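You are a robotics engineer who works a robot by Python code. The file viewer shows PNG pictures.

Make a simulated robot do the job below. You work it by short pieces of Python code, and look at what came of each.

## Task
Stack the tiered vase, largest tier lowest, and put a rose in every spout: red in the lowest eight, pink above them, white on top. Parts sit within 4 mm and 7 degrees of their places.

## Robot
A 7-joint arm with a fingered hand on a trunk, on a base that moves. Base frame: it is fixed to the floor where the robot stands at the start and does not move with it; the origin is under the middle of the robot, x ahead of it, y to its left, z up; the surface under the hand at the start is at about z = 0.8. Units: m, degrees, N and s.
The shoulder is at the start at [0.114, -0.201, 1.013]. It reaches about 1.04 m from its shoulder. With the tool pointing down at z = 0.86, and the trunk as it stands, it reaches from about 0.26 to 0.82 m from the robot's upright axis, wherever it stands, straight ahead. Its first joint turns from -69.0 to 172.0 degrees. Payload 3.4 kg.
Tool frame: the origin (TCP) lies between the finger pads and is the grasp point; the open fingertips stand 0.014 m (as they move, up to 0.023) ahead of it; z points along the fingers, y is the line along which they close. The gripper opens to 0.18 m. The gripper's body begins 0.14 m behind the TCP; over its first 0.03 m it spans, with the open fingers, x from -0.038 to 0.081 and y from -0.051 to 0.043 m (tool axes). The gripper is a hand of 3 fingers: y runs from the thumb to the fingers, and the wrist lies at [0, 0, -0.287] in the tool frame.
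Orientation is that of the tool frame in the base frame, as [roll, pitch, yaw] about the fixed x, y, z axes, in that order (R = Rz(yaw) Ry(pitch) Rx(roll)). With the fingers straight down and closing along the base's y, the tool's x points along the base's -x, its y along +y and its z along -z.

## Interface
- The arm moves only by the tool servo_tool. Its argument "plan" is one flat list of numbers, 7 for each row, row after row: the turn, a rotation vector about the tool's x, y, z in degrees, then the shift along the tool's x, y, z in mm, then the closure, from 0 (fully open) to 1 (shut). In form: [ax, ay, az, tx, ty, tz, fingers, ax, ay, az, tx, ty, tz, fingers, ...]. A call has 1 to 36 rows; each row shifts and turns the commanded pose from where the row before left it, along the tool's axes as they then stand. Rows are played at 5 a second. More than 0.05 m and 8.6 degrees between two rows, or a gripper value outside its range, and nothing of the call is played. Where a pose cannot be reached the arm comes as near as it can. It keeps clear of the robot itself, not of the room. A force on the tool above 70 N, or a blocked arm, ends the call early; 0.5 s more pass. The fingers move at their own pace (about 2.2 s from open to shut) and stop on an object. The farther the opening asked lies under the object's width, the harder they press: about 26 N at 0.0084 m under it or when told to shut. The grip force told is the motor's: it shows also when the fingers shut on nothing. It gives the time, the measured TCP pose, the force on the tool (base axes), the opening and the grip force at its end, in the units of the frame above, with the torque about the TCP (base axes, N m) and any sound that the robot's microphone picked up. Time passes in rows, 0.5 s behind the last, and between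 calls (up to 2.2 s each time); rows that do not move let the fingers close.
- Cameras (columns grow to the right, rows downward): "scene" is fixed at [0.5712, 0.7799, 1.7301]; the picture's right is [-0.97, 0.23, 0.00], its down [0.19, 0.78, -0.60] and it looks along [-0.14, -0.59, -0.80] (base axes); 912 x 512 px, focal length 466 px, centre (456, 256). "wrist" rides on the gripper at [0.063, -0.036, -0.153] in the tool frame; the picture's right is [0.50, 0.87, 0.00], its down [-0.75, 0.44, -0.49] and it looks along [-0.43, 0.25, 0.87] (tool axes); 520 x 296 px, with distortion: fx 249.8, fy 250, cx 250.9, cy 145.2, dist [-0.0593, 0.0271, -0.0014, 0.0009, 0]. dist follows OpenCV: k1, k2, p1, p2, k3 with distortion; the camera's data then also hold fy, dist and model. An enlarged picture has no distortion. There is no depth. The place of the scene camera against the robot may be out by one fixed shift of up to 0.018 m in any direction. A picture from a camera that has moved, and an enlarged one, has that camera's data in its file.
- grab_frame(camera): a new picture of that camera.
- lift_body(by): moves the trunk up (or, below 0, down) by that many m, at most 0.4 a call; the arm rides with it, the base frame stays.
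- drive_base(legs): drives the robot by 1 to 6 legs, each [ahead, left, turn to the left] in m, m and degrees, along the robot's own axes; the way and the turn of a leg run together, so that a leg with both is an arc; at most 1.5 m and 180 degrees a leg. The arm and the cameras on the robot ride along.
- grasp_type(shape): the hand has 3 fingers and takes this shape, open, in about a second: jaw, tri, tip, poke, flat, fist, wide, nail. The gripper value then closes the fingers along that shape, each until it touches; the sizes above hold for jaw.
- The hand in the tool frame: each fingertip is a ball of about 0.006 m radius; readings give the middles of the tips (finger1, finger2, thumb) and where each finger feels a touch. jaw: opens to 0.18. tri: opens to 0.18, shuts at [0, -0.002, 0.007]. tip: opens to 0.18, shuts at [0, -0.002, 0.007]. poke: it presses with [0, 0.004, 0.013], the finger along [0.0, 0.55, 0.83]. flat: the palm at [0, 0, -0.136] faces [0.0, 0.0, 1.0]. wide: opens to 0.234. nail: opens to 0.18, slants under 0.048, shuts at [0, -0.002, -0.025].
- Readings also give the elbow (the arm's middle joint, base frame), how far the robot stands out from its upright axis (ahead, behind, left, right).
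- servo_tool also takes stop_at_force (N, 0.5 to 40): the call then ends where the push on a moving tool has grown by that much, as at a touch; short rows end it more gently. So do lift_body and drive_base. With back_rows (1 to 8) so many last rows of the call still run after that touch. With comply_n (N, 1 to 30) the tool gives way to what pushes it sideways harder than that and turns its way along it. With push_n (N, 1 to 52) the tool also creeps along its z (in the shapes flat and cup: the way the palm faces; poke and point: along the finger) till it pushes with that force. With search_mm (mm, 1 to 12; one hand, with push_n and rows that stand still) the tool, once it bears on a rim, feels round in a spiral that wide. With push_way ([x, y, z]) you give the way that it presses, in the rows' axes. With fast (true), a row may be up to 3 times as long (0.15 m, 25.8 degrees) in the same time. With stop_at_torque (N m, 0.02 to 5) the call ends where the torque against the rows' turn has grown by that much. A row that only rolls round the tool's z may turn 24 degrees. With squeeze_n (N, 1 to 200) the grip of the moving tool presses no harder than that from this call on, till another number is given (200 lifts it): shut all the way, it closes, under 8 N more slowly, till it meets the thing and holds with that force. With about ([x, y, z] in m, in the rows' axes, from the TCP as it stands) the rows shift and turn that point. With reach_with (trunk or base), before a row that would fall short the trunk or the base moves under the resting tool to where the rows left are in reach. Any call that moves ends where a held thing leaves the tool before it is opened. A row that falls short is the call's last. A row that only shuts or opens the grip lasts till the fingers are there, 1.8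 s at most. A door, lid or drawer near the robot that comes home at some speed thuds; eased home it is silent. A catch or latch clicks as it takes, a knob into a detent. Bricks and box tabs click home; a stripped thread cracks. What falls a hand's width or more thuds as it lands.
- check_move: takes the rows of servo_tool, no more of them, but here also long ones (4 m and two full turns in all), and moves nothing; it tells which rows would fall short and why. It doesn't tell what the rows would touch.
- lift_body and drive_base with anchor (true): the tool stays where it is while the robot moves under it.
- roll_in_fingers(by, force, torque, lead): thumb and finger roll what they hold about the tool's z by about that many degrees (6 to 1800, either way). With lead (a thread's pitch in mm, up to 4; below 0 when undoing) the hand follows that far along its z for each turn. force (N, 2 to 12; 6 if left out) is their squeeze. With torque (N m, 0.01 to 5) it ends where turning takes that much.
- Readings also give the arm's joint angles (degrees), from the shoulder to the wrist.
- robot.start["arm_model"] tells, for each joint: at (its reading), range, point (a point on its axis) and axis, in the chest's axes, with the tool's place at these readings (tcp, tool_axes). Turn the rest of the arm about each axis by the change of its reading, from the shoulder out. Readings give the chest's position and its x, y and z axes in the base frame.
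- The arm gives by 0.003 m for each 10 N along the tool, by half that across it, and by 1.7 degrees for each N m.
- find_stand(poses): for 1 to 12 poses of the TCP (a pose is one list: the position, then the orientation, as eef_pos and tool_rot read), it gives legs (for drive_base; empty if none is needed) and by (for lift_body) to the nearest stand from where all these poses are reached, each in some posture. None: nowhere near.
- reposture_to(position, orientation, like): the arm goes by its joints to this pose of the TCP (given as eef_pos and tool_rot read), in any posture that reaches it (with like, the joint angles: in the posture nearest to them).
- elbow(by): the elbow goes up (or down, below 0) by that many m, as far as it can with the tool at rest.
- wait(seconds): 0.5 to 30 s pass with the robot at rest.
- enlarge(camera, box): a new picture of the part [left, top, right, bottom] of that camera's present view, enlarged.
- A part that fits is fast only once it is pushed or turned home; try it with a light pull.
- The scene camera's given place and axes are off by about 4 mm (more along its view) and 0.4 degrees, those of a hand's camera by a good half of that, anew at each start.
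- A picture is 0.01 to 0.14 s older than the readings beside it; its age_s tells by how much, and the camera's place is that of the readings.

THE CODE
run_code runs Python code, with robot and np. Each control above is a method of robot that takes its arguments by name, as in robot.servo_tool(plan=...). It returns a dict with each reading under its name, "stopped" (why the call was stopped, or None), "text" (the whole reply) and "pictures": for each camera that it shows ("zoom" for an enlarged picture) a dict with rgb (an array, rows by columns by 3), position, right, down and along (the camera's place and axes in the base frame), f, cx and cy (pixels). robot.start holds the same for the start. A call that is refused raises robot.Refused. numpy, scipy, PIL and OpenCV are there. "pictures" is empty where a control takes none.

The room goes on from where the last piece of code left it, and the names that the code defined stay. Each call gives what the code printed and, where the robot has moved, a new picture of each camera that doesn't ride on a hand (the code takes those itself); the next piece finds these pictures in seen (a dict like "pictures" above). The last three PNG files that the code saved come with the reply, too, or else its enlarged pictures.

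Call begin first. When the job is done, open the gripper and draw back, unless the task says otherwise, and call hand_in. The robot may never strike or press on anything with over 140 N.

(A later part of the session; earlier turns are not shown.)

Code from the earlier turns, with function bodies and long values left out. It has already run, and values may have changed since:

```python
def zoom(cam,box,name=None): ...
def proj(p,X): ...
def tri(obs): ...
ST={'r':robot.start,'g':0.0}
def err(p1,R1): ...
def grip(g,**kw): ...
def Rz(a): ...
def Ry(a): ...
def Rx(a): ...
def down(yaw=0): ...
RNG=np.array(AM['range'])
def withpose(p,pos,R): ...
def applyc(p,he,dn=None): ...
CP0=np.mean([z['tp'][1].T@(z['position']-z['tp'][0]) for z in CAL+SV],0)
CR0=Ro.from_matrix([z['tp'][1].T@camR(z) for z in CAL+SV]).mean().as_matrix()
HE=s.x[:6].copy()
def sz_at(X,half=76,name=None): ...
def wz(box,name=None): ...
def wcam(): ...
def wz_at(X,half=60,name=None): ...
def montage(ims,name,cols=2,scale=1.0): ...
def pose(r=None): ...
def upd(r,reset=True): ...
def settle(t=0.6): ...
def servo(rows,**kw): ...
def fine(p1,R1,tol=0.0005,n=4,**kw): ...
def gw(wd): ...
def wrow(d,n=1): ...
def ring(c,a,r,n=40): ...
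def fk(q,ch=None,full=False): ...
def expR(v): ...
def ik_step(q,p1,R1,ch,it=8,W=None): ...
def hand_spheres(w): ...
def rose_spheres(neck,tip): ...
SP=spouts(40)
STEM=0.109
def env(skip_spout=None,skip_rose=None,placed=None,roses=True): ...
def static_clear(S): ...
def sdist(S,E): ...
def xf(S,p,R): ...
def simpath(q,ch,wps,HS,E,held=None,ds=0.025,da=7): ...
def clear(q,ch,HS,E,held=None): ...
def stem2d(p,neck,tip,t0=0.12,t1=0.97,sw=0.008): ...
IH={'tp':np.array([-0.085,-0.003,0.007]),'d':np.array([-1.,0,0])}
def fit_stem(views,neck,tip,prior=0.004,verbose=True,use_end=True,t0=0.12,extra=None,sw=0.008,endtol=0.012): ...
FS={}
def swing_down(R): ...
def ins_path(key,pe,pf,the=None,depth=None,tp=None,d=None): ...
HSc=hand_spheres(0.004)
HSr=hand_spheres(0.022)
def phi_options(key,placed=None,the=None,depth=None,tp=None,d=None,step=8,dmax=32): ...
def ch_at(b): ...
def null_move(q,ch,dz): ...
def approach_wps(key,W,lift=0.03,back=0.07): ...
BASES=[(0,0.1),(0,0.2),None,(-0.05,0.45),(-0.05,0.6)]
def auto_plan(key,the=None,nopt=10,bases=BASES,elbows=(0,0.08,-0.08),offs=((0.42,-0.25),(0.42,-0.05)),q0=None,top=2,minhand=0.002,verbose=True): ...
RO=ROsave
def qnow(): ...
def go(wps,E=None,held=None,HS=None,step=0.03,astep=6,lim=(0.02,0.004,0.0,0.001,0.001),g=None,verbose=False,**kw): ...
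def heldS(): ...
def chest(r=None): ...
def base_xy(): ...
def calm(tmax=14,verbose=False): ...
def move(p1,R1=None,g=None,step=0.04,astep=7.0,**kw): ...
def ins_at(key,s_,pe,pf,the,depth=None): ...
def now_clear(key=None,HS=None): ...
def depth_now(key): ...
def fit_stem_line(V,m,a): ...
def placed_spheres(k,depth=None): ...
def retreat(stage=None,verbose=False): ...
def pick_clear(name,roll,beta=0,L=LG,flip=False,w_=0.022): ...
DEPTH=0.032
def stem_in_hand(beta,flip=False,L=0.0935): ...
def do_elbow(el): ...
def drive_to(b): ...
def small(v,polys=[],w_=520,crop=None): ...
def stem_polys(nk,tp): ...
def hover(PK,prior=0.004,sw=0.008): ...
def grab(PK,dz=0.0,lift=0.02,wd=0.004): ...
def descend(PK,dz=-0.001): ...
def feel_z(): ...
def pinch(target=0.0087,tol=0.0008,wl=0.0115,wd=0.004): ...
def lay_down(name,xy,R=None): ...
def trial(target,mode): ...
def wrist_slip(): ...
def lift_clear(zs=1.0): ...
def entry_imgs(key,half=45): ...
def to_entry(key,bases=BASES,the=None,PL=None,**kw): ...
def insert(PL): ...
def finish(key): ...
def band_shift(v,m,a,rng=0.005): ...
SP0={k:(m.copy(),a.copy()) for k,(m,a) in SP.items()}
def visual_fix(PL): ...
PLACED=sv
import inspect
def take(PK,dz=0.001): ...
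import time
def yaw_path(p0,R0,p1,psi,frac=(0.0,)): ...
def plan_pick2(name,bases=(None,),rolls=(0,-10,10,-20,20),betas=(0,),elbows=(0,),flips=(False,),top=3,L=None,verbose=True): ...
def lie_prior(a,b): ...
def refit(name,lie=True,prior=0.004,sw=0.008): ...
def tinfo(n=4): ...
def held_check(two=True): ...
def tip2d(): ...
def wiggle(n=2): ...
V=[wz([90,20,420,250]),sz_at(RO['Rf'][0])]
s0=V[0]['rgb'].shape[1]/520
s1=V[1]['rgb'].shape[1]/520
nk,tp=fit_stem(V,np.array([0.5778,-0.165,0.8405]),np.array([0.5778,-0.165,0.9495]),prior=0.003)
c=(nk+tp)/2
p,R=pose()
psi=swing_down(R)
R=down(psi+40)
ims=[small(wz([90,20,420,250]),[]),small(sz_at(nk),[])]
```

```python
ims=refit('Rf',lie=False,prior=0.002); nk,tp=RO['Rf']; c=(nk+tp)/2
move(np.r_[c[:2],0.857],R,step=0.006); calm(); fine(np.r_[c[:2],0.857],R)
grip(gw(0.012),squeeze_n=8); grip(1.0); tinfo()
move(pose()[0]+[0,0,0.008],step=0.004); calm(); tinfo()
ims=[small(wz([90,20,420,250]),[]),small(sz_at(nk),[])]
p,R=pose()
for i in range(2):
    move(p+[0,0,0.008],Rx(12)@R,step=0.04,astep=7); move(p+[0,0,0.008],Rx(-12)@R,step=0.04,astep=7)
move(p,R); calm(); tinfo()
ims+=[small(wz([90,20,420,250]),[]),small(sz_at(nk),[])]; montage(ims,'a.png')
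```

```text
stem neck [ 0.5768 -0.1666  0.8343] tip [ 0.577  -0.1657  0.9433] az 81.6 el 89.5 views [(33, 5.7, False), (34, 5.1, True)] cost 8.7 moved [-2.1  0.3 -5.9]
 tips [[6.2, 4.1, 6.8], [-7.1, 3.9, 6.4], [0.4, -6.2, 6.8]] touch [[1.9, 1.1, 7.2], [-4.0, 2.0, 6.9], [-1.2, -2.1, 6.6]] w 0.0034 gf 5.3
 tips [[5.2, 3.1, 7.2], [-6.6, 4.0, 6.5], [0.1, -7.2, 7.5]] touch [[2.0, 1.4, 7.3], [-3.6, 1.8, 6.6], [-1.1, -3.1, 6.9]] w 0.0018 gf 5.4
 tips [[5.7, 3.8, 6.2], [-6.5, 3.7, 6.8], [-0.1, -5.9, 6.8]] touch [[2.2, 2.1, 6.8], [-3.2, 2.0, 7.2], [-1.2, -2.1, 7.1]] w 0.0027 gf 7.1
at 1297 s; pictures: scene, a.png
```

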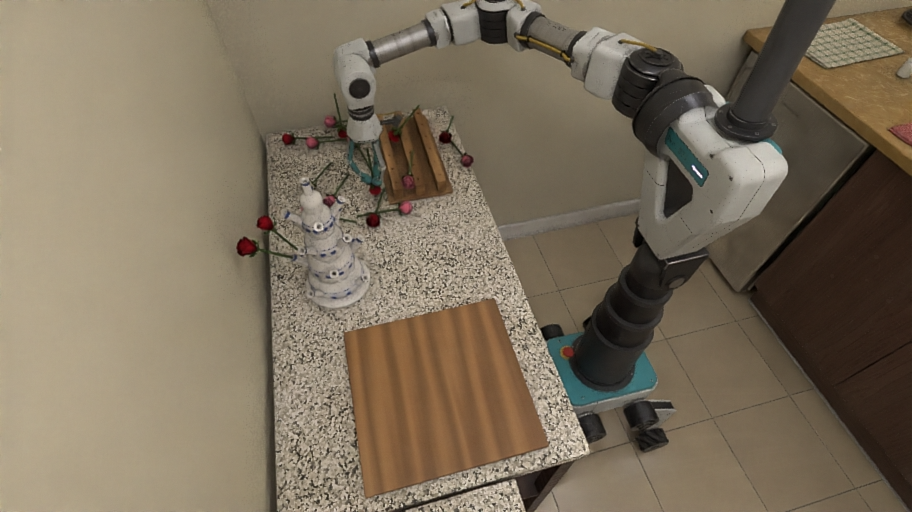

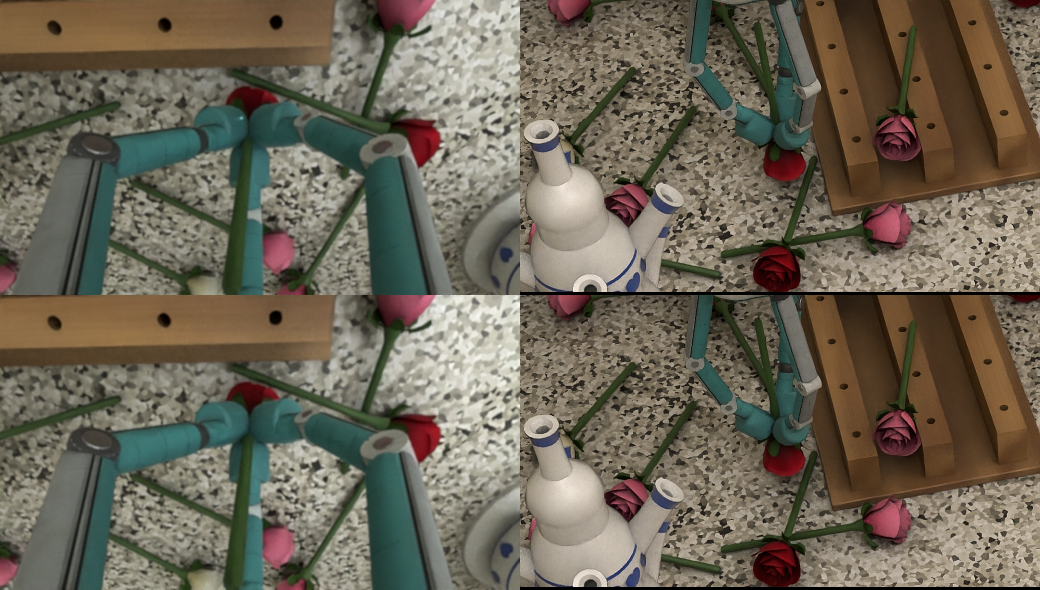

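```python
def tilt_R(yaw,az,ang):
    ax=np.array([-np.sin(np.radians(az)),np.cos(np.radians(az)),0]); return expR(ax*np.radians(ang))@down(yaw)
def axS(): return rose_spheres(np.array([0,0,0.017]),np.array([0,0,0.017-STEM]))
def carry_lay(name,xy,az,ang=55,hc=0.040,dry=False,gap=210):
    p,R=pose(); yaw=az-180+gap; E=env(skip_rose=name); q=qnow(); best=None
    Rt=tilt_R(yaw,az,ang); C=np.r_[xy,0.8005+0.024]; pt=C-Rt[:,2]*hc
    W0=[(np.r_[p[:2],0.95],R)]
    for Y in yaw_path(W0[0][0],R,np.r_[xy,0.95],yaw):
        W=W0+Y+[(pt+[0,0,0.04],Rt),(pt+[0,0,0.008],Rt)]
        r=simpath(q,chest(),W,HSc,E,axS())
        if r['ok']:
            print(' lay c',(r['C'][3:].min(0)*1000).round(0),'jm %.0f'%r['jm'],r['q'].round(0))
            if best is None or r['jm']>best[0]: best=(r['jm'],W)
    if dry or best is None: return best
    go(best[1],E,None,step=0.02,astep=5); calm(); tinfo(2); move(pt,Rt,step=0.002,stop_at_force=2); calm()
    grip(gw(0.034),squeeze_n=200); settle(1.5)
    d=np.array([np.cos(np.radians(az)),np.sin(np.radians(az)),0]); nk=np.r_[xy,0.8155]+d*0.024; RO[name]=(nk,nk+d*STEM*0.9936-[0,0,0.0125])
    move(pt+[0,0,0.03],Rt,step=0.006); move(np.r_[xy+d[:2]*0.03,0.90],down(yaw)); calm()
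    return refit(name,prior=0.012,sw=0.02)
print(carry_lay('Rf',np.array([0.51,0.02]),150,dry=True) is not None)
```

```text
lay c [160. 249.  41.  64.  14.] jm 5 [  87.   47. -115.  136. -159.  106.    4.]
True
at 1297 s; pictures: none, as the robot has not moved
```

```python
for az in (60,90,120,-120,-150):
    print(az,end=''); b=carry_lay('Rf',np.array([0.51,0.02]),az,dry=True); print()
```

```text
60 lay c [-21. 204.  41.  -8.  14.] jm 0 [  92.   12. -126.   54.  -88.  113.   38.]

90 lay c [ 83. 249.  41.  36.  14.] jm 0 [  93.   18. -118.   84. -109.  113.   36.]

120 lay c [142. 249.  41.  68.  14.] jm 1 [  93.   27. -117.  112. -129.  113.   28.]

-120
-150 lay c [112. 247.  41.  45.  14.] jm 22 [  78.   95. -112.  118.  -97.    3. -132.]
at 1297 s; pictures: none, as the robot has not moved
```

```python
ims=carry_lay('Rf',np.array([0.51,0.05]),-155); montage(ims,'a.png')
```

```text
lay c [145. 247.  41.  60.  14.] jm 7 [  83.   91. -109.  132. -157.   22.  -63.]
 tips [[6.2, 4.4, 6.1], [-6.8, 3.4, 6.9], [-0.3, -6.0, 6.5]] touch [[2.5, 2.1, 6.8], [-3.1, 1.8, 7.0], [-0.8, -2.4, 6.6]] w 0.0009 gf 7.2
stem neck [0.4738 0.0287 0.8155] tip [ 0.381  -0.0273  0.8031] az -148.9 el -6.5 views [(23, 5.2, True), (40, 4.5, True)] cost 2.9 moved [ -9.1 -21.3   0.1]
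at 1354 s; pictures: scene, a.png
```

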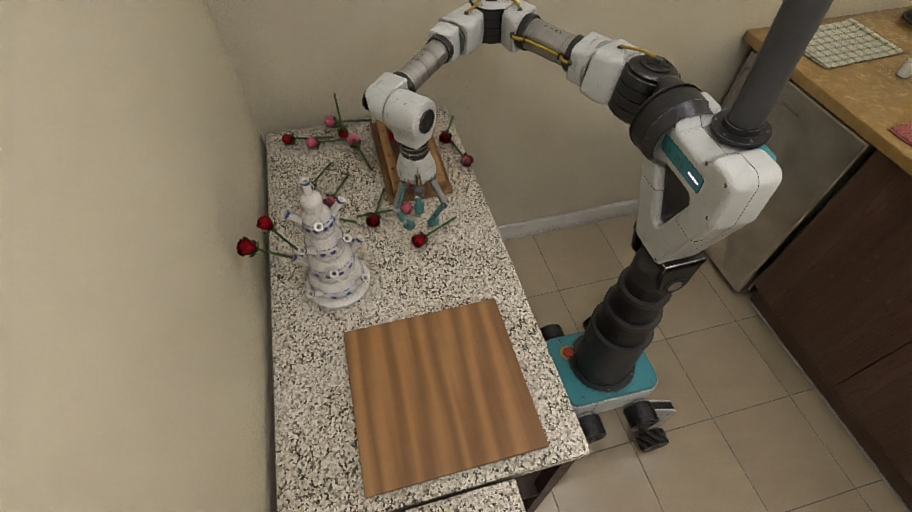

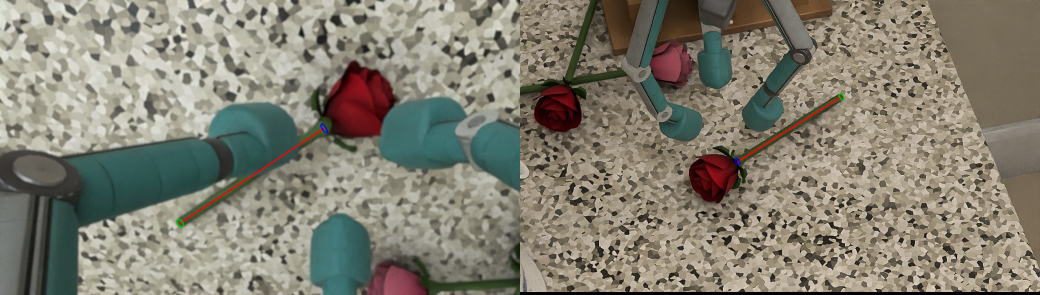

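```python
z=wz([40,30,480,280]); p,R=pose(); pol=[]
for al in (210,200,190,90,100,110):
    d=np.array([np.cos(np.radians(al)),np.sin(np.radians(al)),0]); g=np.array([0,0,0.007])
    pol.append(np.array([p+R@(g+d*0.0225),p+R@(g+d*0.1315)]))
montage([small(z,pol,w_=1040)],'a.png',cols=1)
```

```text
at 1354 s; pictures: a.png
```

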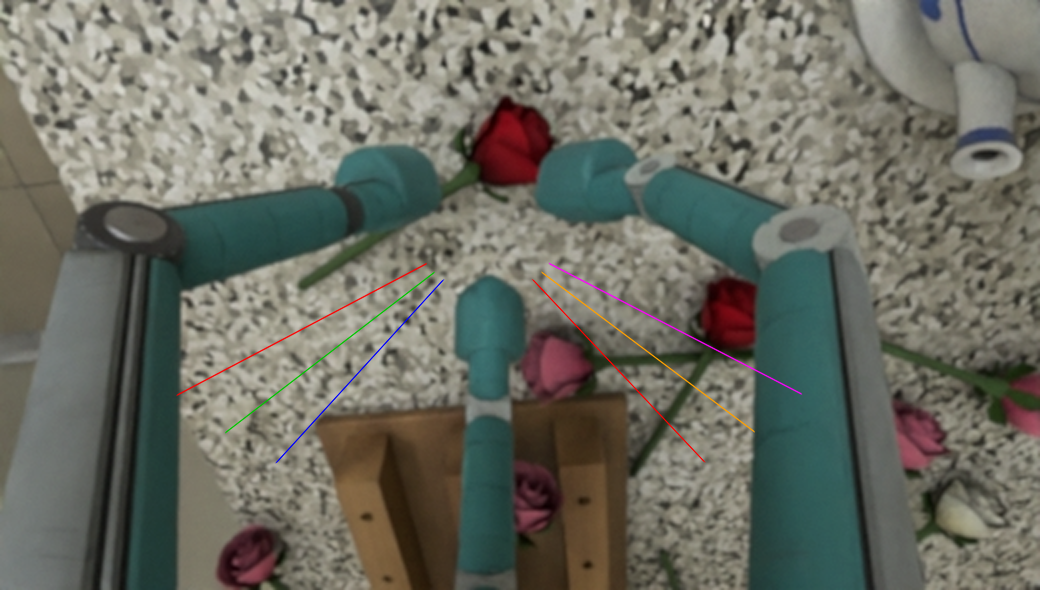

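```python
HC=0.0225; HL=STEM+HC
def head_pose(nk,tp,roll=0,beta=0,al=202):
    d=(tp-nk)/np.linalg.norm(tp-nk); g=nk-d*HC
    zt=np.array([0,0,-1.]); zt=zt-d*(zt@d); zt/=np.linalg.norm(zt)
    # frame with x against the stem; then turn so that the stem lies at tool azimuth al
    R=np.c_[-d,np.cross(zt,-d),zt]@Rx(roll)@Ry(beta)@Rz(180-al)
    return g-R@np.array([0,0,0.007]),R
def held_check2(two=True,prior=0.012,verbose=True):
    p,R=pose(); tp_=p+R@IH['tp']; nk_=tp_-R@IH['d']*STEM; V=[wz([90,60,350,250]) if IH['d'][1]<0.3 else wz([160,60,420,250]),sz_at((nk_+tp_)/2)]
    def ex(a,b):
        a=R.T@(a-p); b=R.T@(b-p); g=a-(b-a)/STEM*HC; return (g-IH['g'])/0.0012
    nk_,tp_=fit_stem(V if two else V[:1],nk_,tp_,prior=prior,t0=0.2,extra=ex,sw=0.012,verbose=False)
    old=IH['tp'].copy(); IH['tp']=R.T@(tp_-p); IH['d']=R.T@(tp_-nk_)/STEM
    if verbose: print(' in hand tip',(IH['tp']*1000).round(1),'d',IH['d'].round(3),'centre',((IH['tp']-IH['d']*HL)*1000).round(1),'change',((IH['tp']-old)*1000).round(1),FS['n'],FS['ends'],round(FS['cost'],1))
    return [small(v,stem_polys(nk_,tp_)) for v in V]
nk,tp=RO['Rf']; pg,Rg=head_pose(nk,tp); h=-Rg[:,2]; HSo=hand_spheres(0.056)
grip(gw(0.056)); go([(pg+h*0.05,Rg)],env(skip_rose='Rf'),HS=HSo); calm(); ims=refit('Rf')
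nk,tp=RO['Rf']; pg,Rg=head_pose(nk,tp); h=-Rg[:,2]
move(pg+h*0.02,Rg,step=0.01); calm(); fine(pg+h*0.018,Rg); r=move(pg,Rg,step=0.004,stop_at_force=3); calm(); print(err(pg,Rg))
p,R=pose(); IH.update(tp=R.T@(tp-p),d=R.T@(tp-nk)/STEM,g=np.array([0,0,0.007]))
grip(1.0,squeeze_n=6); settle(1.0); tinfo()
move(pose()[0]+[0,0,0.012],step=0.004); calm(); tinfo(); ims+=held_check2(); montage(ims,'a.png')
```

```text
stem neck [0.4743 0.0284 0.8152] tip [ 0.3816 -0.0277  0.8029] az -148.8 el -6.5 views [(40, 5.2, True), (25, 4.6, True)] cost 0.8 moved [ 0.6 -0.4 -0.3]
(array([ 0.3687,  0.2955, -0.2794]), array([-0.0113,  0.1292,  0.0125]))
 tips [[19.8, 12.4, 7.1], [-18.5, 9.2, 6.7], [0.1, -21.1, 6.9]] touch [[16.2, 10.3, 7.4], [-14.5, 9.0, 5.9], [-0.3, -17.2, 6.1]] w 0.0316 gf 6.1
 tips [[20.8, 12.1, 7.5], [-17.6, 11.0, 7.2], [0.1, -21.1, 6.9]] touch [[16.0, 11.0, 7.2], [-13.8, 8.9, 6.7], [-0.2, -17.0, 5.9]] w 0.0321 gf 3.9
 in hand tip [-124.9  -39.9    4.6] d [-0.952 -0.307 -0.016] centre [0.3 0.5 6.8] change [-2.5  9.5 -2.3] 2 2 0.8
at 1385 s; pictures: scene, a.png
```

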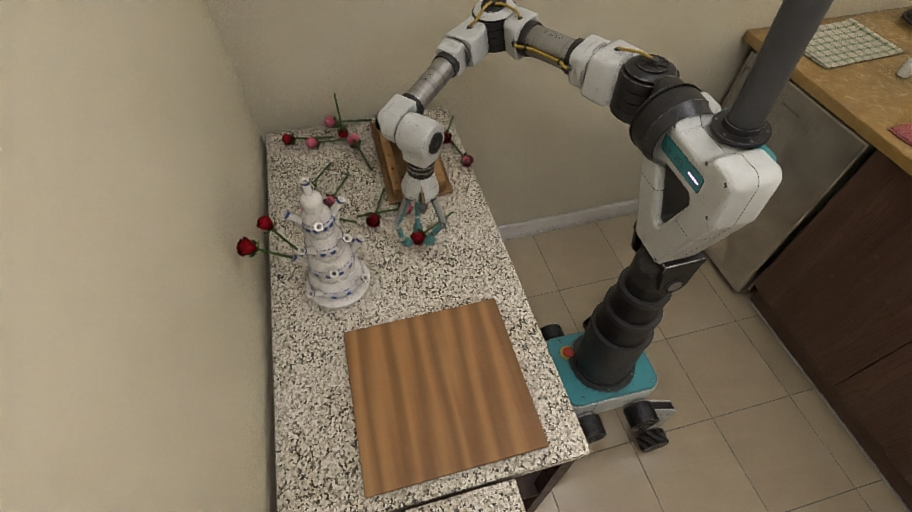

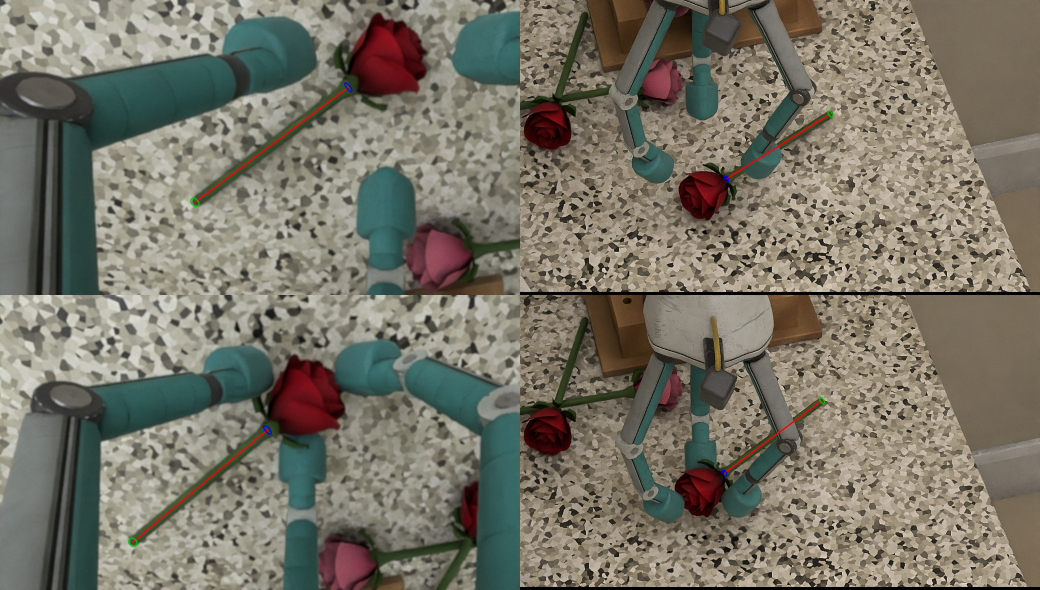

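```python
p,R=pose(); ax=R@IH['d']; ax[2]=0; ax/=np.linalg.norm(ax)
for k in range(3):
    move(p+[0,0,0.012],step=0.01)
    for i in range(2):
        r=move(p+[0,0,0.014],expR(ax*np.radians(15))@R,step=0.04,astep=7); r=move(p+[0,0,0.014],expR(ax*np.radians(-15))@R,step=0.04,astep=7)
    move(p+[0,0.04,0.01],Rz(20)@R); move(p,R); calm(); tinfo(); ims=held_check2()
    if ST['r']['gripper_width']<0.02: break
montage(ims,'a.png')
```

```text
tips [[20.3, 12.1, 6.8], [-18.2, 11.4, 7.4], [0.1, -21.1, 6.9]] touch [[16.0, 11.1, 7.2], [-14.0, 9.1, 6.0], [-0.0, -16.9, 6.2]] w 0.0319 gf 4.3
 in hand tip [-123.3  -40.7   -1.2] d [-0.947 -0.319 -0.051] centre [1.2 1.2 5.5] change [ 1.6 -0.8 -5.9] 2 2 5.3
 tips [[20.3, 12.1, 6.8], [-18.1, 10.8, 6.0], [0.1, -21.1, 6.9]] touch [[15.9, 11.2, 6.9], [-14.3, 9.0, 6.0], [-0.0, -17.1, 5.8]] w 0.032 gf 4.3
 in hand tip [-124.6  -41.1    0. ] d [-0.948 -0.313 -0.054] centre [0.1 0.1 7.1] change [-1.4 -0.4  1.2] 2 2 0.4
 tips [[20.5, 11.4, 7.1], [-18.0, 10.5, 7.1], [0.1, -21.1, 6.9]] touch [[15.6, 10.0, 5.8], [-14.1, 8.2, 6.2], [-0.1, -17.0, 5.7]] w 0.0319 gf 5.1
 in hand tip [-123.5  -41.9   -3.1] d [-0.945 -0.32  -0.074] centre [0.7 0.1 6.7] change [ 1.1 -0.8 -3.1] 2 2 1.0
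at 1449 s; pictures: scene, a.png
```

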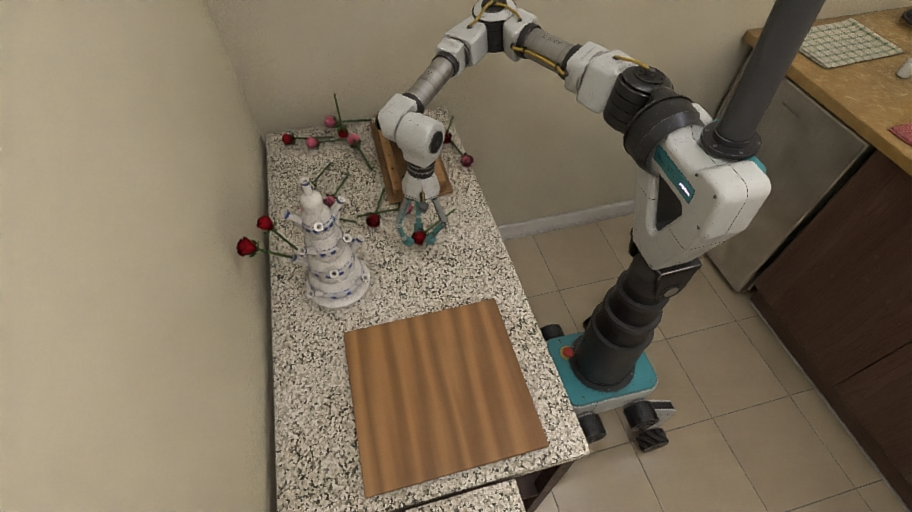

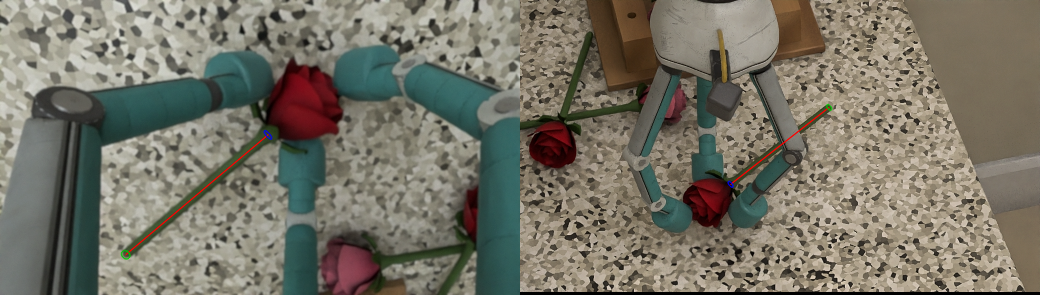

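```python
HSc_stem,HSr_stem=HSc,HSr
HSc=hand_spheres(0.033); HSr=hand_spheres(0.050); HSo=hand_spheres(0.056)
def nom(al):
    d=np.array([np.cos(np.radians(al)),np.sin(np.radians(al)),0]); return np.array([0,0,0.007])+d*HL,d
order=[(2,3),(1,2),(2,2),(2,1),(1,1),(1,0),(3,0),(3,3),(3,2),(3,1),(4,0),(4,3),(4,1),(4,2),(5,0)]
pl=list(PLACED)
RO_=dict(RO); RO.pop('Rf')
for k in order:
    o=phi_options(k,placed=pl,tp=nom(199)[0],d=nom(199)[1],step=8,dmax=0)
    print(k,' '.join('%d:%d'%(x[2],x[0]*1000) for x in sorted(o,key=lambda x:x[2]) if x[0]>0.001))
    pl.append(k)
```

```text
(2, 3) -112:11 -104:42 -96:40 -88:37 -80:35 -72:28 -64:18 -56:8
(1, 2) -104:26 -96:41 -88:38 -80:36 -72:28 -64:19 -56:8 104:8
(2, 2) -112:48 -104:44 -96:40 -88:37 -80:35 -72:28 -64:18 -56:8 48:8 56:18 64:15 72:14 80:17 88:23 96:23 104:20 112:10
(2, 1) 48:8 56:18 64:15 72:14 80:17 88:23 96:29 104:35 112:41
(1, 1) -104:10 -96:2 88:4 96:15 104:24
(1, 0) 88:4 96:15 104:18
(3, 0) -32:6 -24:5 -16:10 -8:2 8:1 32:2 40:9 48:15 56:16 64:13 72:14 80:17 88:22 96:27 104:21 112:12
(3, 3) -112:28 -104:24 -96:14 -88:5 -64:3 -56:10 -48:19 -40:14 -32:6 -24:5 -16:10 -8:2 8:1
(3, 2) -112:28 -104:24 -96:14 -88:5 -64:3 -56:10 -48:19 -40:14 -32:6 -24:5 -16:10 -8:2 8:1 112:12
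(3, 1) -112:28 -104:24 -96:14 -88:5 8:1 32:2 40:9 48:15 56:16 64:13 72:14 80:17 88:22 96:27 104:21 112:12
(4, 0) -56:5 -48:9 -40:10 -32:10 -24:10 -16:11 -8:11 0:12 8:12 16:13 24:13 32:14 40:14 48:14 56:15 64:10
(4, 3) -112:31 -104:21 -96:12 -88:3 -64:1 -56:9 -48:19 -40:28 -32:37 -24:44 -16:50 -8:54 0:46 8:38 16:32
(4, 1) -16:18 -8:44 0:46 8:38 16:32 24:27 32:25 40:27 48:27 56:21 64:18 72:19 80:21 88:26 96:31 104:23 112:14
(4, 2) -112:31 -104:21 -96:12 -88:3 -64:1 -56:9 -48:14 -40:18 -32:20 -24:25 -16:10 32:11 40:21 48:14 56:12 64:16 72:18 80:21 88:26 96:31 104:23 112:14
(5, 0) -112:5 -104:37 -96:36 -88:33 -80:27 -72:25 -64:28 -56:34 -48:41 -40:46 -32:46 -24:44 -16:38 -8:36 0:34 8:28 16:25 24:27 32:33 40:40 48:46 56:46 64:46 72:39 80:36 88:37 96:29 104:25
at 1449 s; pictures: none, as the robot has not moved
```

```python
def grip_ok():
    T=tinfo(2); w_=ST['r']['gripper_width']
    if not (0.026<w_<0.04) or np.isnan(T).any() or T[:,2].min()<0.003 or T[:,2].max()>0.0105: raise RuntimeError('grip doubtful')
def redo_paths(PL):
    PL['W']=ins_path(PL['key'],PL['pe'],PL['pf'],PL['the']); PL['A']=approach_wps(PL['key'],PL['W'])
def to_entry(key,bases=BASES,the=None,PL=None,**kw):
    PL=PL or auto_plan(key,the=the,bases=bases,top=1,**kw)[0]; E=env(key)
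    go(PL['Y'],E,heldS()); drive_to(PL['b']); do_elbow(PL['el']); grip_ok()
    go(PL['A'][:1],E,heldS(),step=0.03,astep=6); calm(); grip_ok(); held_check2(); redo_paths(PL)
    go(PL['A'][1:],E,heldS(),step=0.012); calm(); ims=held_check2(prior=0.004); redo_paths(PL)
    go(PL['W'][:1],E,heldS(),step=0.005); calm(); fine(*PL['W'][0]); calm()
    print(' clear',now_clear(key),'q',qnow()); PL['ims']=ims; return PL
def visual_fix(PL):
    key=PL['key']; p,R=pose(); m,a=SP[key]; tp_=p+R@IH['tp']; nk_=tp_-R@IH['d']*STEM
    def cam(box): z=zoom('wrist',box); return applyc(withpose(z,p+R@CP0,R@CR0),HE)
    u,v=proj(wcam(),(m+tp_)/2)[0]; z=cam([round(u-45),round(v-26),round(u+45),round(v+26)]); bs=band_shift(z,m,a)
    z2=cam([90,60,350,250] if IH['d'][1]<0.3 else [160,60,420,250]); o=stem2d(z2,nk_,tp_,t0=0.3,sw=0.008)
    if o is not None:
        A_,B_=proj(z2,[nk_,tp_]); e=(B_-A_)/np.linalg.norm(B_-A_); n_=np.array([-e[1],e[0]]); k=z2['f']/((tp_-z2['position'])@z2['along'])
        c=o['pts'].mean(0); X=c+o['e']*((B_-c)@e)/(o['e']@e); lat=(X-B_)@n_/k; dv=lat*(n_[0]*z2['right']+n_[1]*z2['down'])
        if abs(lat)<0.004:
            g=IH['tp']-IH['d']*HL; IH['tp']=IH['tp']+R.T@dv; IH['d']=(IH['tp']-g)/np.linalg.norm(IH['tp']-g)
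        print(' stem lateral %.1f'%(lat*1000),end=';')
    if bs and bs[1]>0.6 and np.linalg.norm(bs[2])<0.0035:
        dm=bs[0]; dm=dm-a*(dm@a); SP[key]=(m+dm,a)
    print(' mouth shift',None if not bs else ((bs[2]*1000).round(1),round(bs[1],2)))
    p1,R1=ins_at(key,0.004,PL['pe'],PL['pf'],PL['the']); move(p1,R1,step=0.002,astep=1); calm()
def release(key,back=0.06,verbose=True):
    a=SP[key][1]; E=env(key)
    grip(gw(0.050)); settle(0.8); p,R=pose(); dn=np.array([0,0,-1.]); dn-=a*(dn@a)
    go([(p-R[:,2]*0.035+dn*0.004,R)],E,HS=HSr,step=0.006,lim=(0.015,0.002,0,-0.002,0))
    PLACED[key]=1
    go([(p-R[:,2]*back+dn*0.004,R)],env(),HS=HSr,step=0.008,lim=(0.015,0.002,0,-0.004,0)); calm(); grip(gw(0.033))
src=inspect.getsource(retreat).replace('hand_spheres(0.02)','hand_spheres(0.033)'); exec(src)
lift_clear(); key=(2,3); PL=to_entry(key); visual_fix(PL); ims=PL['ims']+entry_imgs(key); montage(ims,'a.png')
```

```text
lift c [153. 333.  71.  85.  61.] jm 22
(2, 3) sc 41 phi -96 -96 base [-0.05  0.45] el 0 of (0.42, -0.05) c [ 61. 150.  97.  39.  41.] ins [ 61. 150.  97.  39.] jm 18 q [  85.   77. -114.   79.  -98.  -40.  -58.]
 base [-0.0539, 0.4375, 0.4] None
 tips [[19.9, 11.3, 5.9], [-16.9, 10.7, 6.9], [0.3, -21.5, 7.2]] touch [[15.8, 10.0, 6.0], [-14.4, 9.0, 6.2], [-0.2, -17.5, 6.3]] w 0.0321 gf 5.9
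 tips [[19.7, 12.2, 7.1], [-16.9, 10.7, 6.9], [0.1, -20.6, 7.2]] touch [[15.8, 10.1, 5.7], [-14.0, 9.0, 6.0], [-0.1, -16.8, 6.0]] w 0.0322 gf 5.3
 in hand tip [-122.7  -41.6   -6.1] d [-0.944 -0.315 -0.093] centre [ 1.5 -0.1  6.1] change [ 0.8  0.3 -3.1] 2 2 2.2
 in hand tip [-122.9  -44.7   -5.8] d [-0.936 -0.339 -0.097] centre [ 0.2 -0.2  7. ] change [-0.1 -3.1  0.4] 1 1 0.4
 clear [ 80. 151. 120.  65.] q [  96.7   74.5 -122.6   76.2  -95.6  -38.2  -57.8]
 stem lateral -1.3; mouth shift (array([-4.8, -1.7]), 0.09)
at 1506 s; pictures: scene, a.png
```

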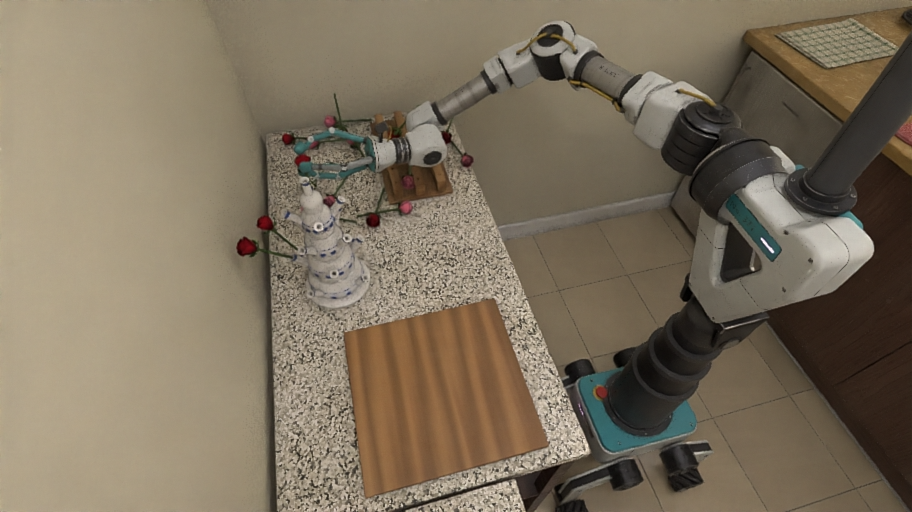

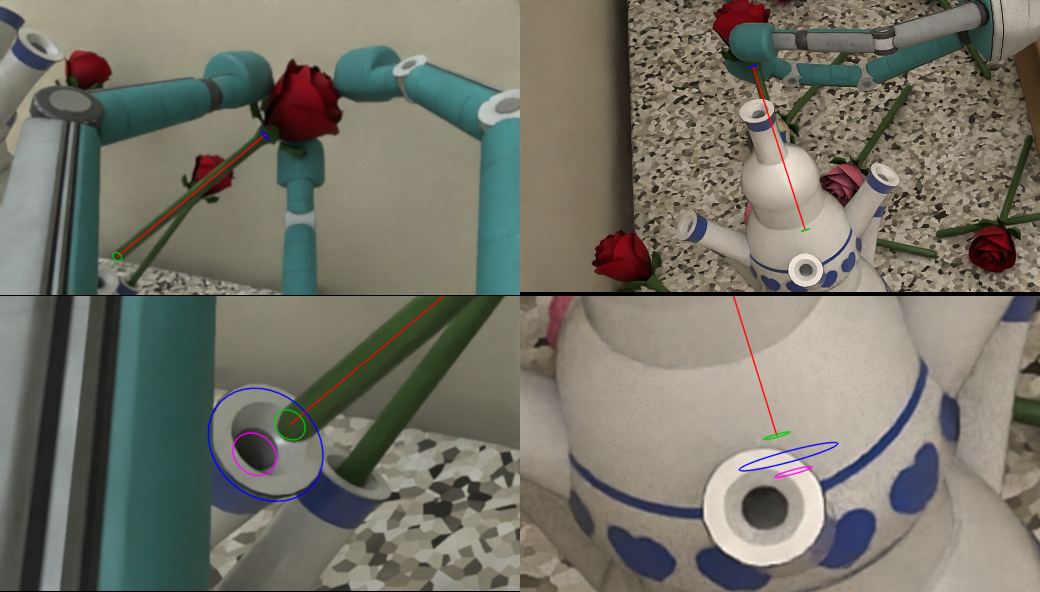

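```python
ok=insert(PL); print(ok); tinfo(2); ims=entry_imgs(key); ims+=held_check2(prior=0.004); montage(ims,'a.png')
```

```text
bottom at 34.7 axial 3.10 lateral 0.36 clear [ 50. 152.  99.  35.]
True
 tips [[20.5, 13.4, 7.9], [-17.0, 11.1, 6.9], [0.3, -20.4, 7.3]] touch [[16.0, 11.3, 5.9], [-13.4, 8.9, 6.1], [0.4, -15.9, 5.9]] w 0.0305 gf 6.3
 in hand tip [-123.6  -42.7   -6.6] d [-0.94  -0.327 -0.103] centre [-0.1  0.3  6.9] change [-0.4  0.9 -0.4] 1 0 0.3
at 1529 s; pictures: scene, a.png
```

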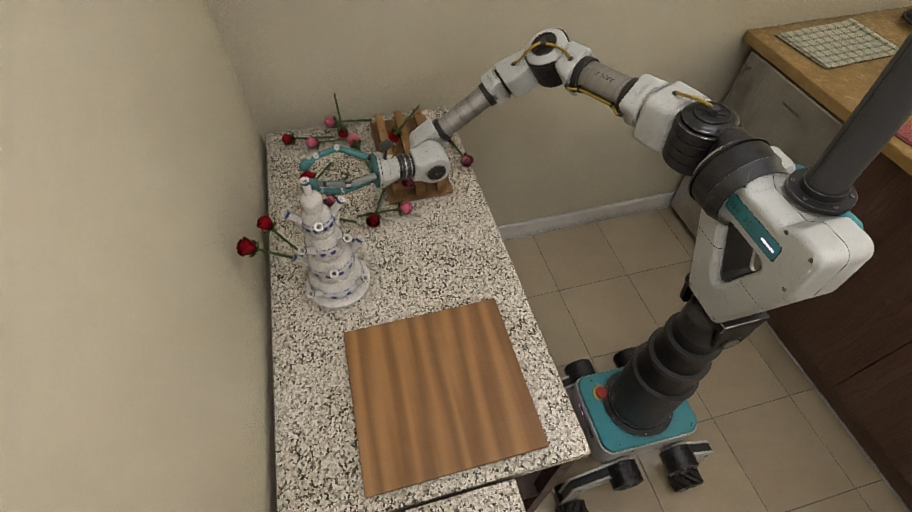

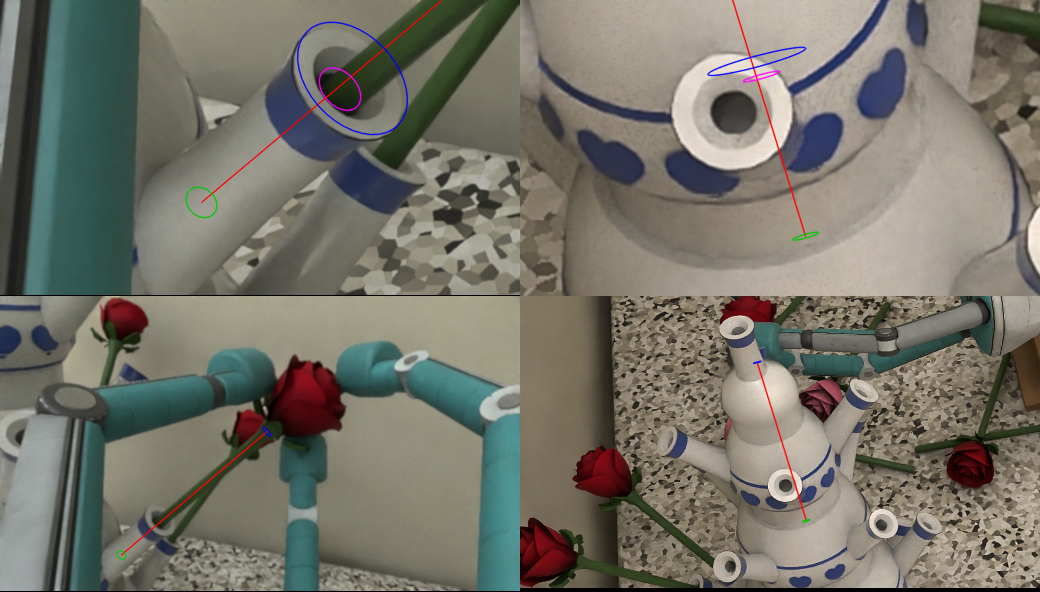

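```python
def finish(key):
    a=SP[key][1]; servo(wrow(a*0.9)); release(key)
    m,a=SP[key]; c=m+a*0.05; V=[wz_at(c,110),sz_at(c)]; fit_stem_line(V,m,a); tp_=m-a*DEPTH
    return [small(v,stem_polys(tp_+a*STEM,tp_)+[ring(m,a,0.0093)]) for v in V]
ims=finish(key); montage(ims,'a.png'); SP[key]=SP0[key]; retreat()
```

```text
placed: views 1 off axis 3.7 deg tilt 43.7
 retreat c [  77.  231.  100.   49. 1000.] jm 19
  q [-57.5 147.1  81.9  98.3 -66.   94.2 -51.9] pred [113.  33. -87.  97. -72. 101. -51.] c [ 129.  262.  142.   64. 1000.]
at 1557 s; pictures: scene, a.png
```

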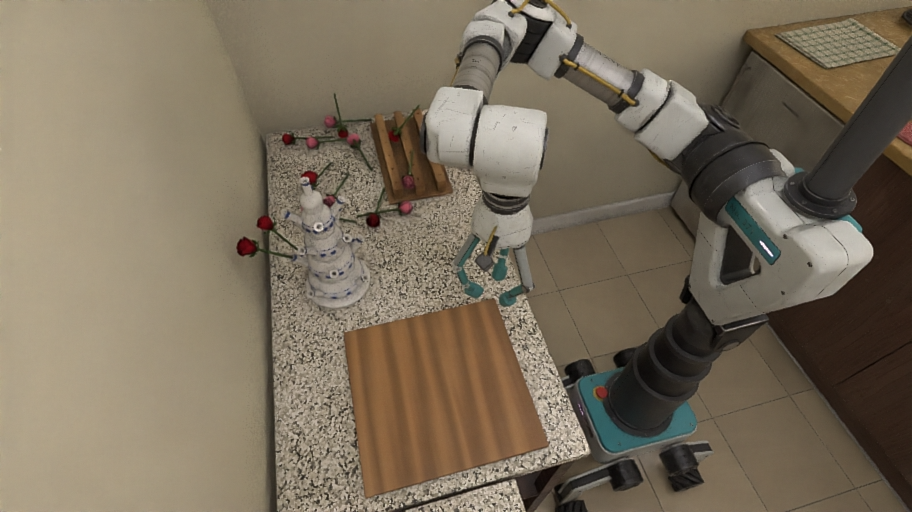

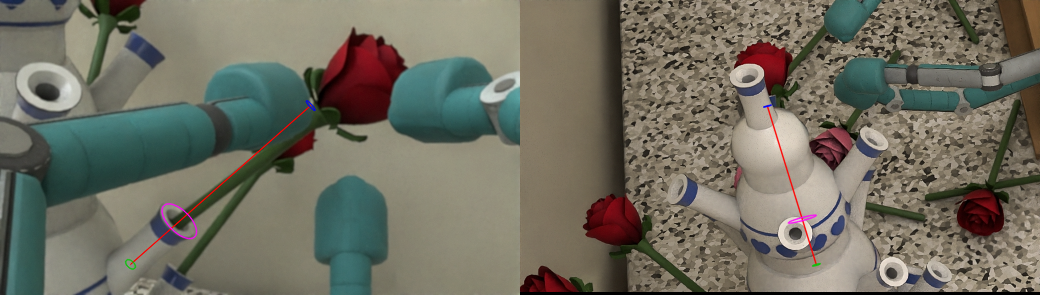

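```python
q0=qnow(); ch=chest(); p0,R0=fk(q0,ch); print(q0,p0,ch[0])
E=env()
def joint_path(qa,qb,n=20):
    P=[];C=[]
    for t in np.linspace(0,1,n):
        q=qa+(qb-qa)*t; P.append(fk(q,ch)[0]); C.append(clear(q,ch,HSc,E)[:4])
    return np.array(P),np.array(C).min(0)
for tgt in ([0.42,0.39,1.10],[0.42,0.2,1.15],[0.40,0.05,1.15],[0.35,0.0,1.15],[0.30,-0.05,1.15]):
    r=simpath(q0,ch,[(np.array(tgt),R0)],HSc,E)
    if not r['ok']: print(tgt,'no',r['q'].round(0)); continue
    qa=r['q']; qb=qa.copy(); qb[0]+=180; qb[1]=180-qa[1]; qb[2]-=180
    qb,e=ik_step(np.clip(qb,RNG[:,0],RNG[:,1]),np.array(tgt),R0,ch,it=30)
    P,C=joint_path(qa,qb); print(tgt,qa.round(0),qb.round(0),'e %.4f'%e,'excursion',np.abs(P-P[0]).max(0).round(3),'min',P.min(0).round(2),'max',P.max(0).round(2),'c',(C*1000).round(0),(r['c']*1000).round(0))
```

```text
[-57.5 147.1  81.9  98.3 -66.   94.2 -51.9] [0.4127 0.3931 1.1003] [-0.0245  0.4361  1.1929]
[0.42, 0.39, 1.1] [-58. 147.  82.  97. -66.  94. -53.] [122.  33. -98.  97. -66.  94. -53.] e 0.0002 excursion [0.033 0.378 0.076] min [0.39 0.01 1.06] max [0.45 0.39 1.18] c [192. 337. 242. 156.] [ 333.  382.  278.  313. 1000.]
[0.42, 0.2, 1.15] [-52. 125.  82.  97. -69. 107. -73.] [128.  55. -98.  97. -69. 107. -73.] e 0.0002 excursion [0.075 0.204 0.062] min [ 0.34 -0.    1.09] max [0.42 0.2  1.18] c [277. 382. 268. 190.] [ 323.  387.  285.  225. 1000.]
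[0.4, 0.05, 1.15] [-50. 109.  82.  93. -77. 115. -92.] [130.  71. -98.  93. -77. 115. -92.] e 0.0002 excursion [0.069 0.103 0.059] min [ 0.33 -0.05  1.09] max [0.4  0.05 1.16] c [310. 407. 255. 219.] [ 316.  390.  282.  215. 1000.]
[0.35, 0.0, 1.15] [-22. 102.  54.  96. -75. 115. -99.] [ 158.   78. -126.   96.  -75.  115.  -99.] e 0.0002 excursion [0.034 0.039 0.049] min [ 0.32 -0.04  1.1 ] max [0.36 0.01 1.15] c [316. 425. 267. 264.] [ 326.  393.  281.  241. 1000.]
[0.3, -0.05, 1.15] [  28.  102.    4.   98.  -75.  115. -107.] [ 170.   80. -140.   95.  -77.  115. -104.] e 0.0470 excursion [0.047 0.037 0.055] min [ 0.3  -0.06  1.09] max [ 0.35 -0.01  1.15] c [312. 412. 258. 269.] [ 331.  395.  281.  258. 1000.]
at 1557 s; pictures: none, as the robot has not moved
```

```python
def unflip(tgt=None):
    if qnow()[0]>10: return
    b=base_xy(); p0,R0=pose(); tgt=np.array([b[0]+0.47,b[1]-0.32,1.14]) if tgt is None else np.array(tgt)
    go([(tgt,R0)]); calm(); qa=qnow()
    if qa[0]>10: print('came back by itself',qa); return
    qb=qa.copy(); qb[0]+=180; qb[1]=180-qa[1]; qb[2]-=180; qb=null_move(np.clip(qb,RNG[:,0],RNG[:,1]),chest(),0)
    r=ST['r']; r=upd(robot.reposture_to(position=list(r['eef_pos']),orientation=list(r['tool_rot']),like=[float(x) for x in qb])); calm(); print(qa,'->',qnow(),r['stopped'])
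unflip(); print(chest()[0],ST['r']['trunk travel left (down, up)'])
```

```text
q [-38.7 117.5  63.8  96.3 -68.3 104.1 -85. ] pred [-52. 116.  81.  95. -73. 110. -84.] c [ 307.  383.  279.  203. 1000.]
[-38.7 117.5  63.8  96.3 -68.3 104.1 -85. ] -> [ 134.1   63.7 -108.1   96.7  -70.9  106.2  -83.9] None
[-0.0262  0.433   1.2009] [-0.307, 0.235]
at 1574 s; pictures: scene
```

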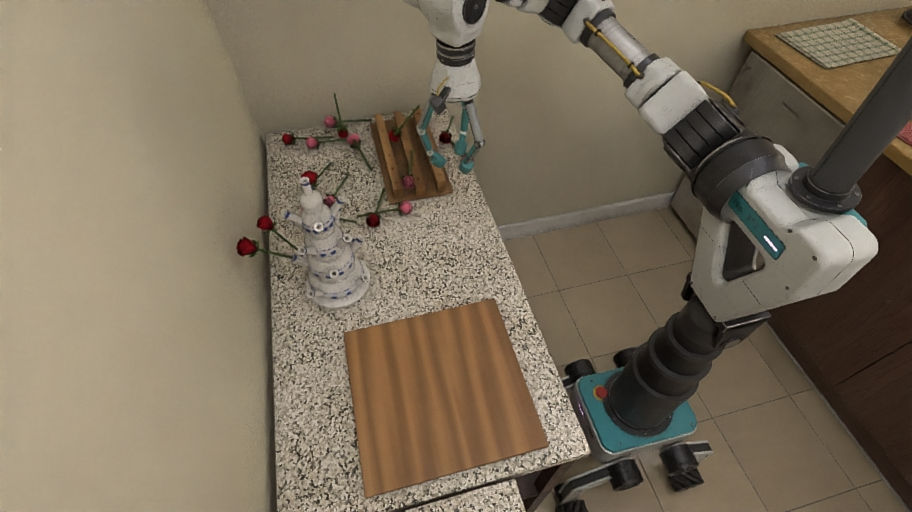

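```python
WO=0.054; HSo=hand_spheres(WO)
def plan_head(name,bases=(None,),rolls=(0,-12,12,-24,24),betas=(0,),elbows=(0,),als=(202,110),top=3,verbose=True):
    nk,tp=RO[name]; E=env(skip_rose=name); HS=HSo; q0=qnow(); b0=base_xy(); res=[]
    cand=[]
    for al in als:
      for roll in rolls:
        for be in betas:
            pg,Rg=head_pose(nk,tp,roll,be,al); Hh=np.vstack([HS,[[0,0,-0.287,0.058]]]); H=np.vstack([xf(Hh,pg-Rg[:,2]*b,Rg) for b in (0,0.02,0.05)]); wl,tb=static_clear(H)
            c=min(wl.min(),tb.min()+0.004,sdist(H,E))
            if c>-0.003: cand.append((al,roll,be,pg,Rg))
    for b in bases:
      b=b0 if b is None else np.array(b); ch=ch_at(b)
      for el in elbows:
        q=null_move(q0,ch,el) if el else q0; p0,R0=fk(q,ch)
        for al,roll,be,pg,Rg in cand:
                h=-Rg[:,2]; psi=swing_down(Rg)
                pa=pg+h*0.07+[0,0,0.06]; pm=np.r_[np.clip(pa[0],0.40,0.55),max(pa[1],-0.33),1.04]
                for Y in yaw_path(p0,R0,pm,psi):
                    r0=simpath(q,ch,Y,HS,E,None,ds=0.04,da=12)
                    if not r0['ok']: continue
                    A_=[(pa,Rg),(pg+h*0.055,Rg)]
                    r=simpath(r0['q'],ch,A_+[(pg,Rg)],HS,E,None)
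                    if not r['ok']: continue
                    c=r['c']; jm=min(r['jm'],r0['jm']+8)
                    sc=min(c[0]-0.03,c[1]-0.003,c[2]+0.006,c[3]+0.003,r0['c'].min()-0.02,jm*0.002,0.012)+0.05*min(c[0],0.08)+0.0001*min(jm,20)-0.006*np.linalg.norm(b-b0)-0.00005*abs(roll)-0.0002*abs(be)-0.005*abs(el)-0.001*(al<150)-0.00003*abs(al-(202 if al>150 else 110))
                    res.append(dict(sc=sc,roll=roll,beta=be,b=b,el=el,Y=[],A=Y+A_,c=c,jm=jm,q=r['q'],name=name,al=al))
    res.sort(key=lambda r:-r['sc'])
    if verbose:
        for r in res[:top]: print(name,'sc %.0f'%(r['sc']*1000),'al',r['al'],'roll',r['roll'],'beta',r['beta'],'base',r['b'].round(2),'el',r['el'],'c',(r['c'][:4]*1000).round(0),'jm %.0f'%r['jm'],'q',r['q'].round(0))
        if not res: print(name,'no plan',len(cand))
    return res
t0=time.time()
for n_ in RO:
    if n_ not in ('Rd',): plan_head(n_,bases=((0,0.1),(0,0.25)),elbows=(0,0.08),top=1)
print(time.time()-t0)
```

```text
Pa sc 15 al 110 roll 0 beta 0 base [0.  0.1] el 0 c [100. 295.   7.  27.] jm 19 q [ 100.   46. -112.   94.  -81.   76. -149.]
Rb sc 15 al 202 roll -12 beta 0 base [0.   0.25] el 0 c [134. 258.   8.   8.] jm 19 q [ 102.   62. -114.   93.  -92.   59. -147.]
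Pb sc 15 al 110 roll 12 beta 0 base [0.   0.25] el 0 c [88. 67.  6. 21.] jm 18 q [  92.   41. -114.   38.  -59.   65.  -13.]
Pc sc 7 al 110 roll 12 beta 0 base [0.  0.1] el 0 c [80. 58.  4.  2.] jm 21 q [  92.   29. -113.   36.  -60.   82.  -82.]
W sc 15 al 110 roll -12 beta 0 base [0.   0.25] el 0 c [135.  82.   6.  27.] jm 18 q [  93.   48. -112.   42.  -68.   60.  -89.]
Pd sc 8 al 202 roll 0 beta 0 base [0.   0.25] el 0 c [48. 78.  7.  2.] jm 17 q [  97.   59. -119.   40.  -73.   72.  -58.]
Pe sc 6 al 110 roll -12 beta 0 base [0.  0.1] el 0 c [36. 65.  4.  7.] jm 18 q [  95.   40. -119.   34.  -77.   68.  -25.]
Rc no plan 6
Pf no plan 0
Re no plan 0
Pg sc 12 al 202 roll 0 beta 0 base [0.   0.25] el 0 c [150. 319.   3.  22.] jm 6 q [ 110.   76. -117.   98.  -85.   76. -166.]
Ph sc 14 al 110 roll 0 beta 0 base [0.   0.25] el 0 c [123. 228.  13.  67.] jm 6 q [ 128.  111. -127.  111.  -95.   91. -119.]
Rh sc 11 al 110 roll -24 beta 0 base [0.   0.25] el 0 c [ 73. 146.   4.  13.] jm 6 q [ 144.  138. -119.  108. -110.   84. -109.]
7.836902379989624
at 1574 s; pictures: none, as the robot has not moved
```

```python
def hover2(PK,prior=0.005,lie=True,sw=0.008):
    name=PK['name']; E=env(skip_rose=name)
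    grip(gw(WO),squeeze_n=6); drive_to(PK['b']); do_elbow(PK['el']); go(PK['A'],E,HS=HSo,lim=(0.02,0.003,-0.004,-0.004,0)); calm()
    return refit(name,lie=lie,prior=prior,sw=sw)
def take2(PK,dz=0.0003,lift=0.012):
    name=PK['name']; nk,tp=RO[name]; pg,Rg=head_pose(nk,tp,PK['roll'],PK['beta'],PK['al']); h=-Rg[:,2]; pg=pg+h*dz
    move(pg+h*0.03,Rg,step=0.01); calm(); fine(pg+h*0.028,Rg); r=move(pg,Rg,step=0.005,stop_at_force=2.5)
    if r['stopped']: raise RuntimeError('touched something')
    calm(); e,_=err(pg,Rg)
    if np.linalg.norm(e)>0.9: move(pg,Rg); calm()
    p,R=pose(); IH.update(tp=R.T@(tp-p),d=R.T@(tp-nk)/STEM,g=np.array([0,0,0.0067]))
    grip(1.0,squeeze_n=6); settle(0.6); tinfo(2)
    move(pose()[0]+[0,0,lift],step=0.004); calm(); grip_ok(); return held_check2()
PK=plan_head('Rb',bases=((0,0.2),(0,0.3)),rolls=(0,-8,-16,8),als=(202,210,194,110,100),elbows=(0,))[0]
ims=hover2(PK,lie=False); montage(ims,'a.png')
```

```text
Rb sc 16 al 202 roll -16 beta 0 base [0.  0.3] el 0 c [148. 259.   6.  10.] jm 16 q [ 103.   67. -115.   94.  -95.   56. -151.]
Rb sc 16 al 202 roll -16 beta 0 base [0.  0.2] el 0 c [134. 259.   6.  10.] jm 19 q [ 102.   58. -114.   99. -100.   59. -134.]
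Rb sc 16 al 100 roll 0 beta 0 base [0.  0.3] el 0 c [105. 193.  13.   9.] jm 20 q [ 102.   60. -118.   77.  -74.   66.  -67.]
 base [0.0036, 0.2988, -0.0] None
stem neck [ 0.5864 -0.0755  0.8189] tip [ 0.5518 -0.1779  0.8046] az -108.7 el -7.5 views [(40, 5.0, True), (40, 4.7, True)] cost 1.1 moved [-1.2  0.4  0.1]
at 1601 s; pictures: scene, a.png
```

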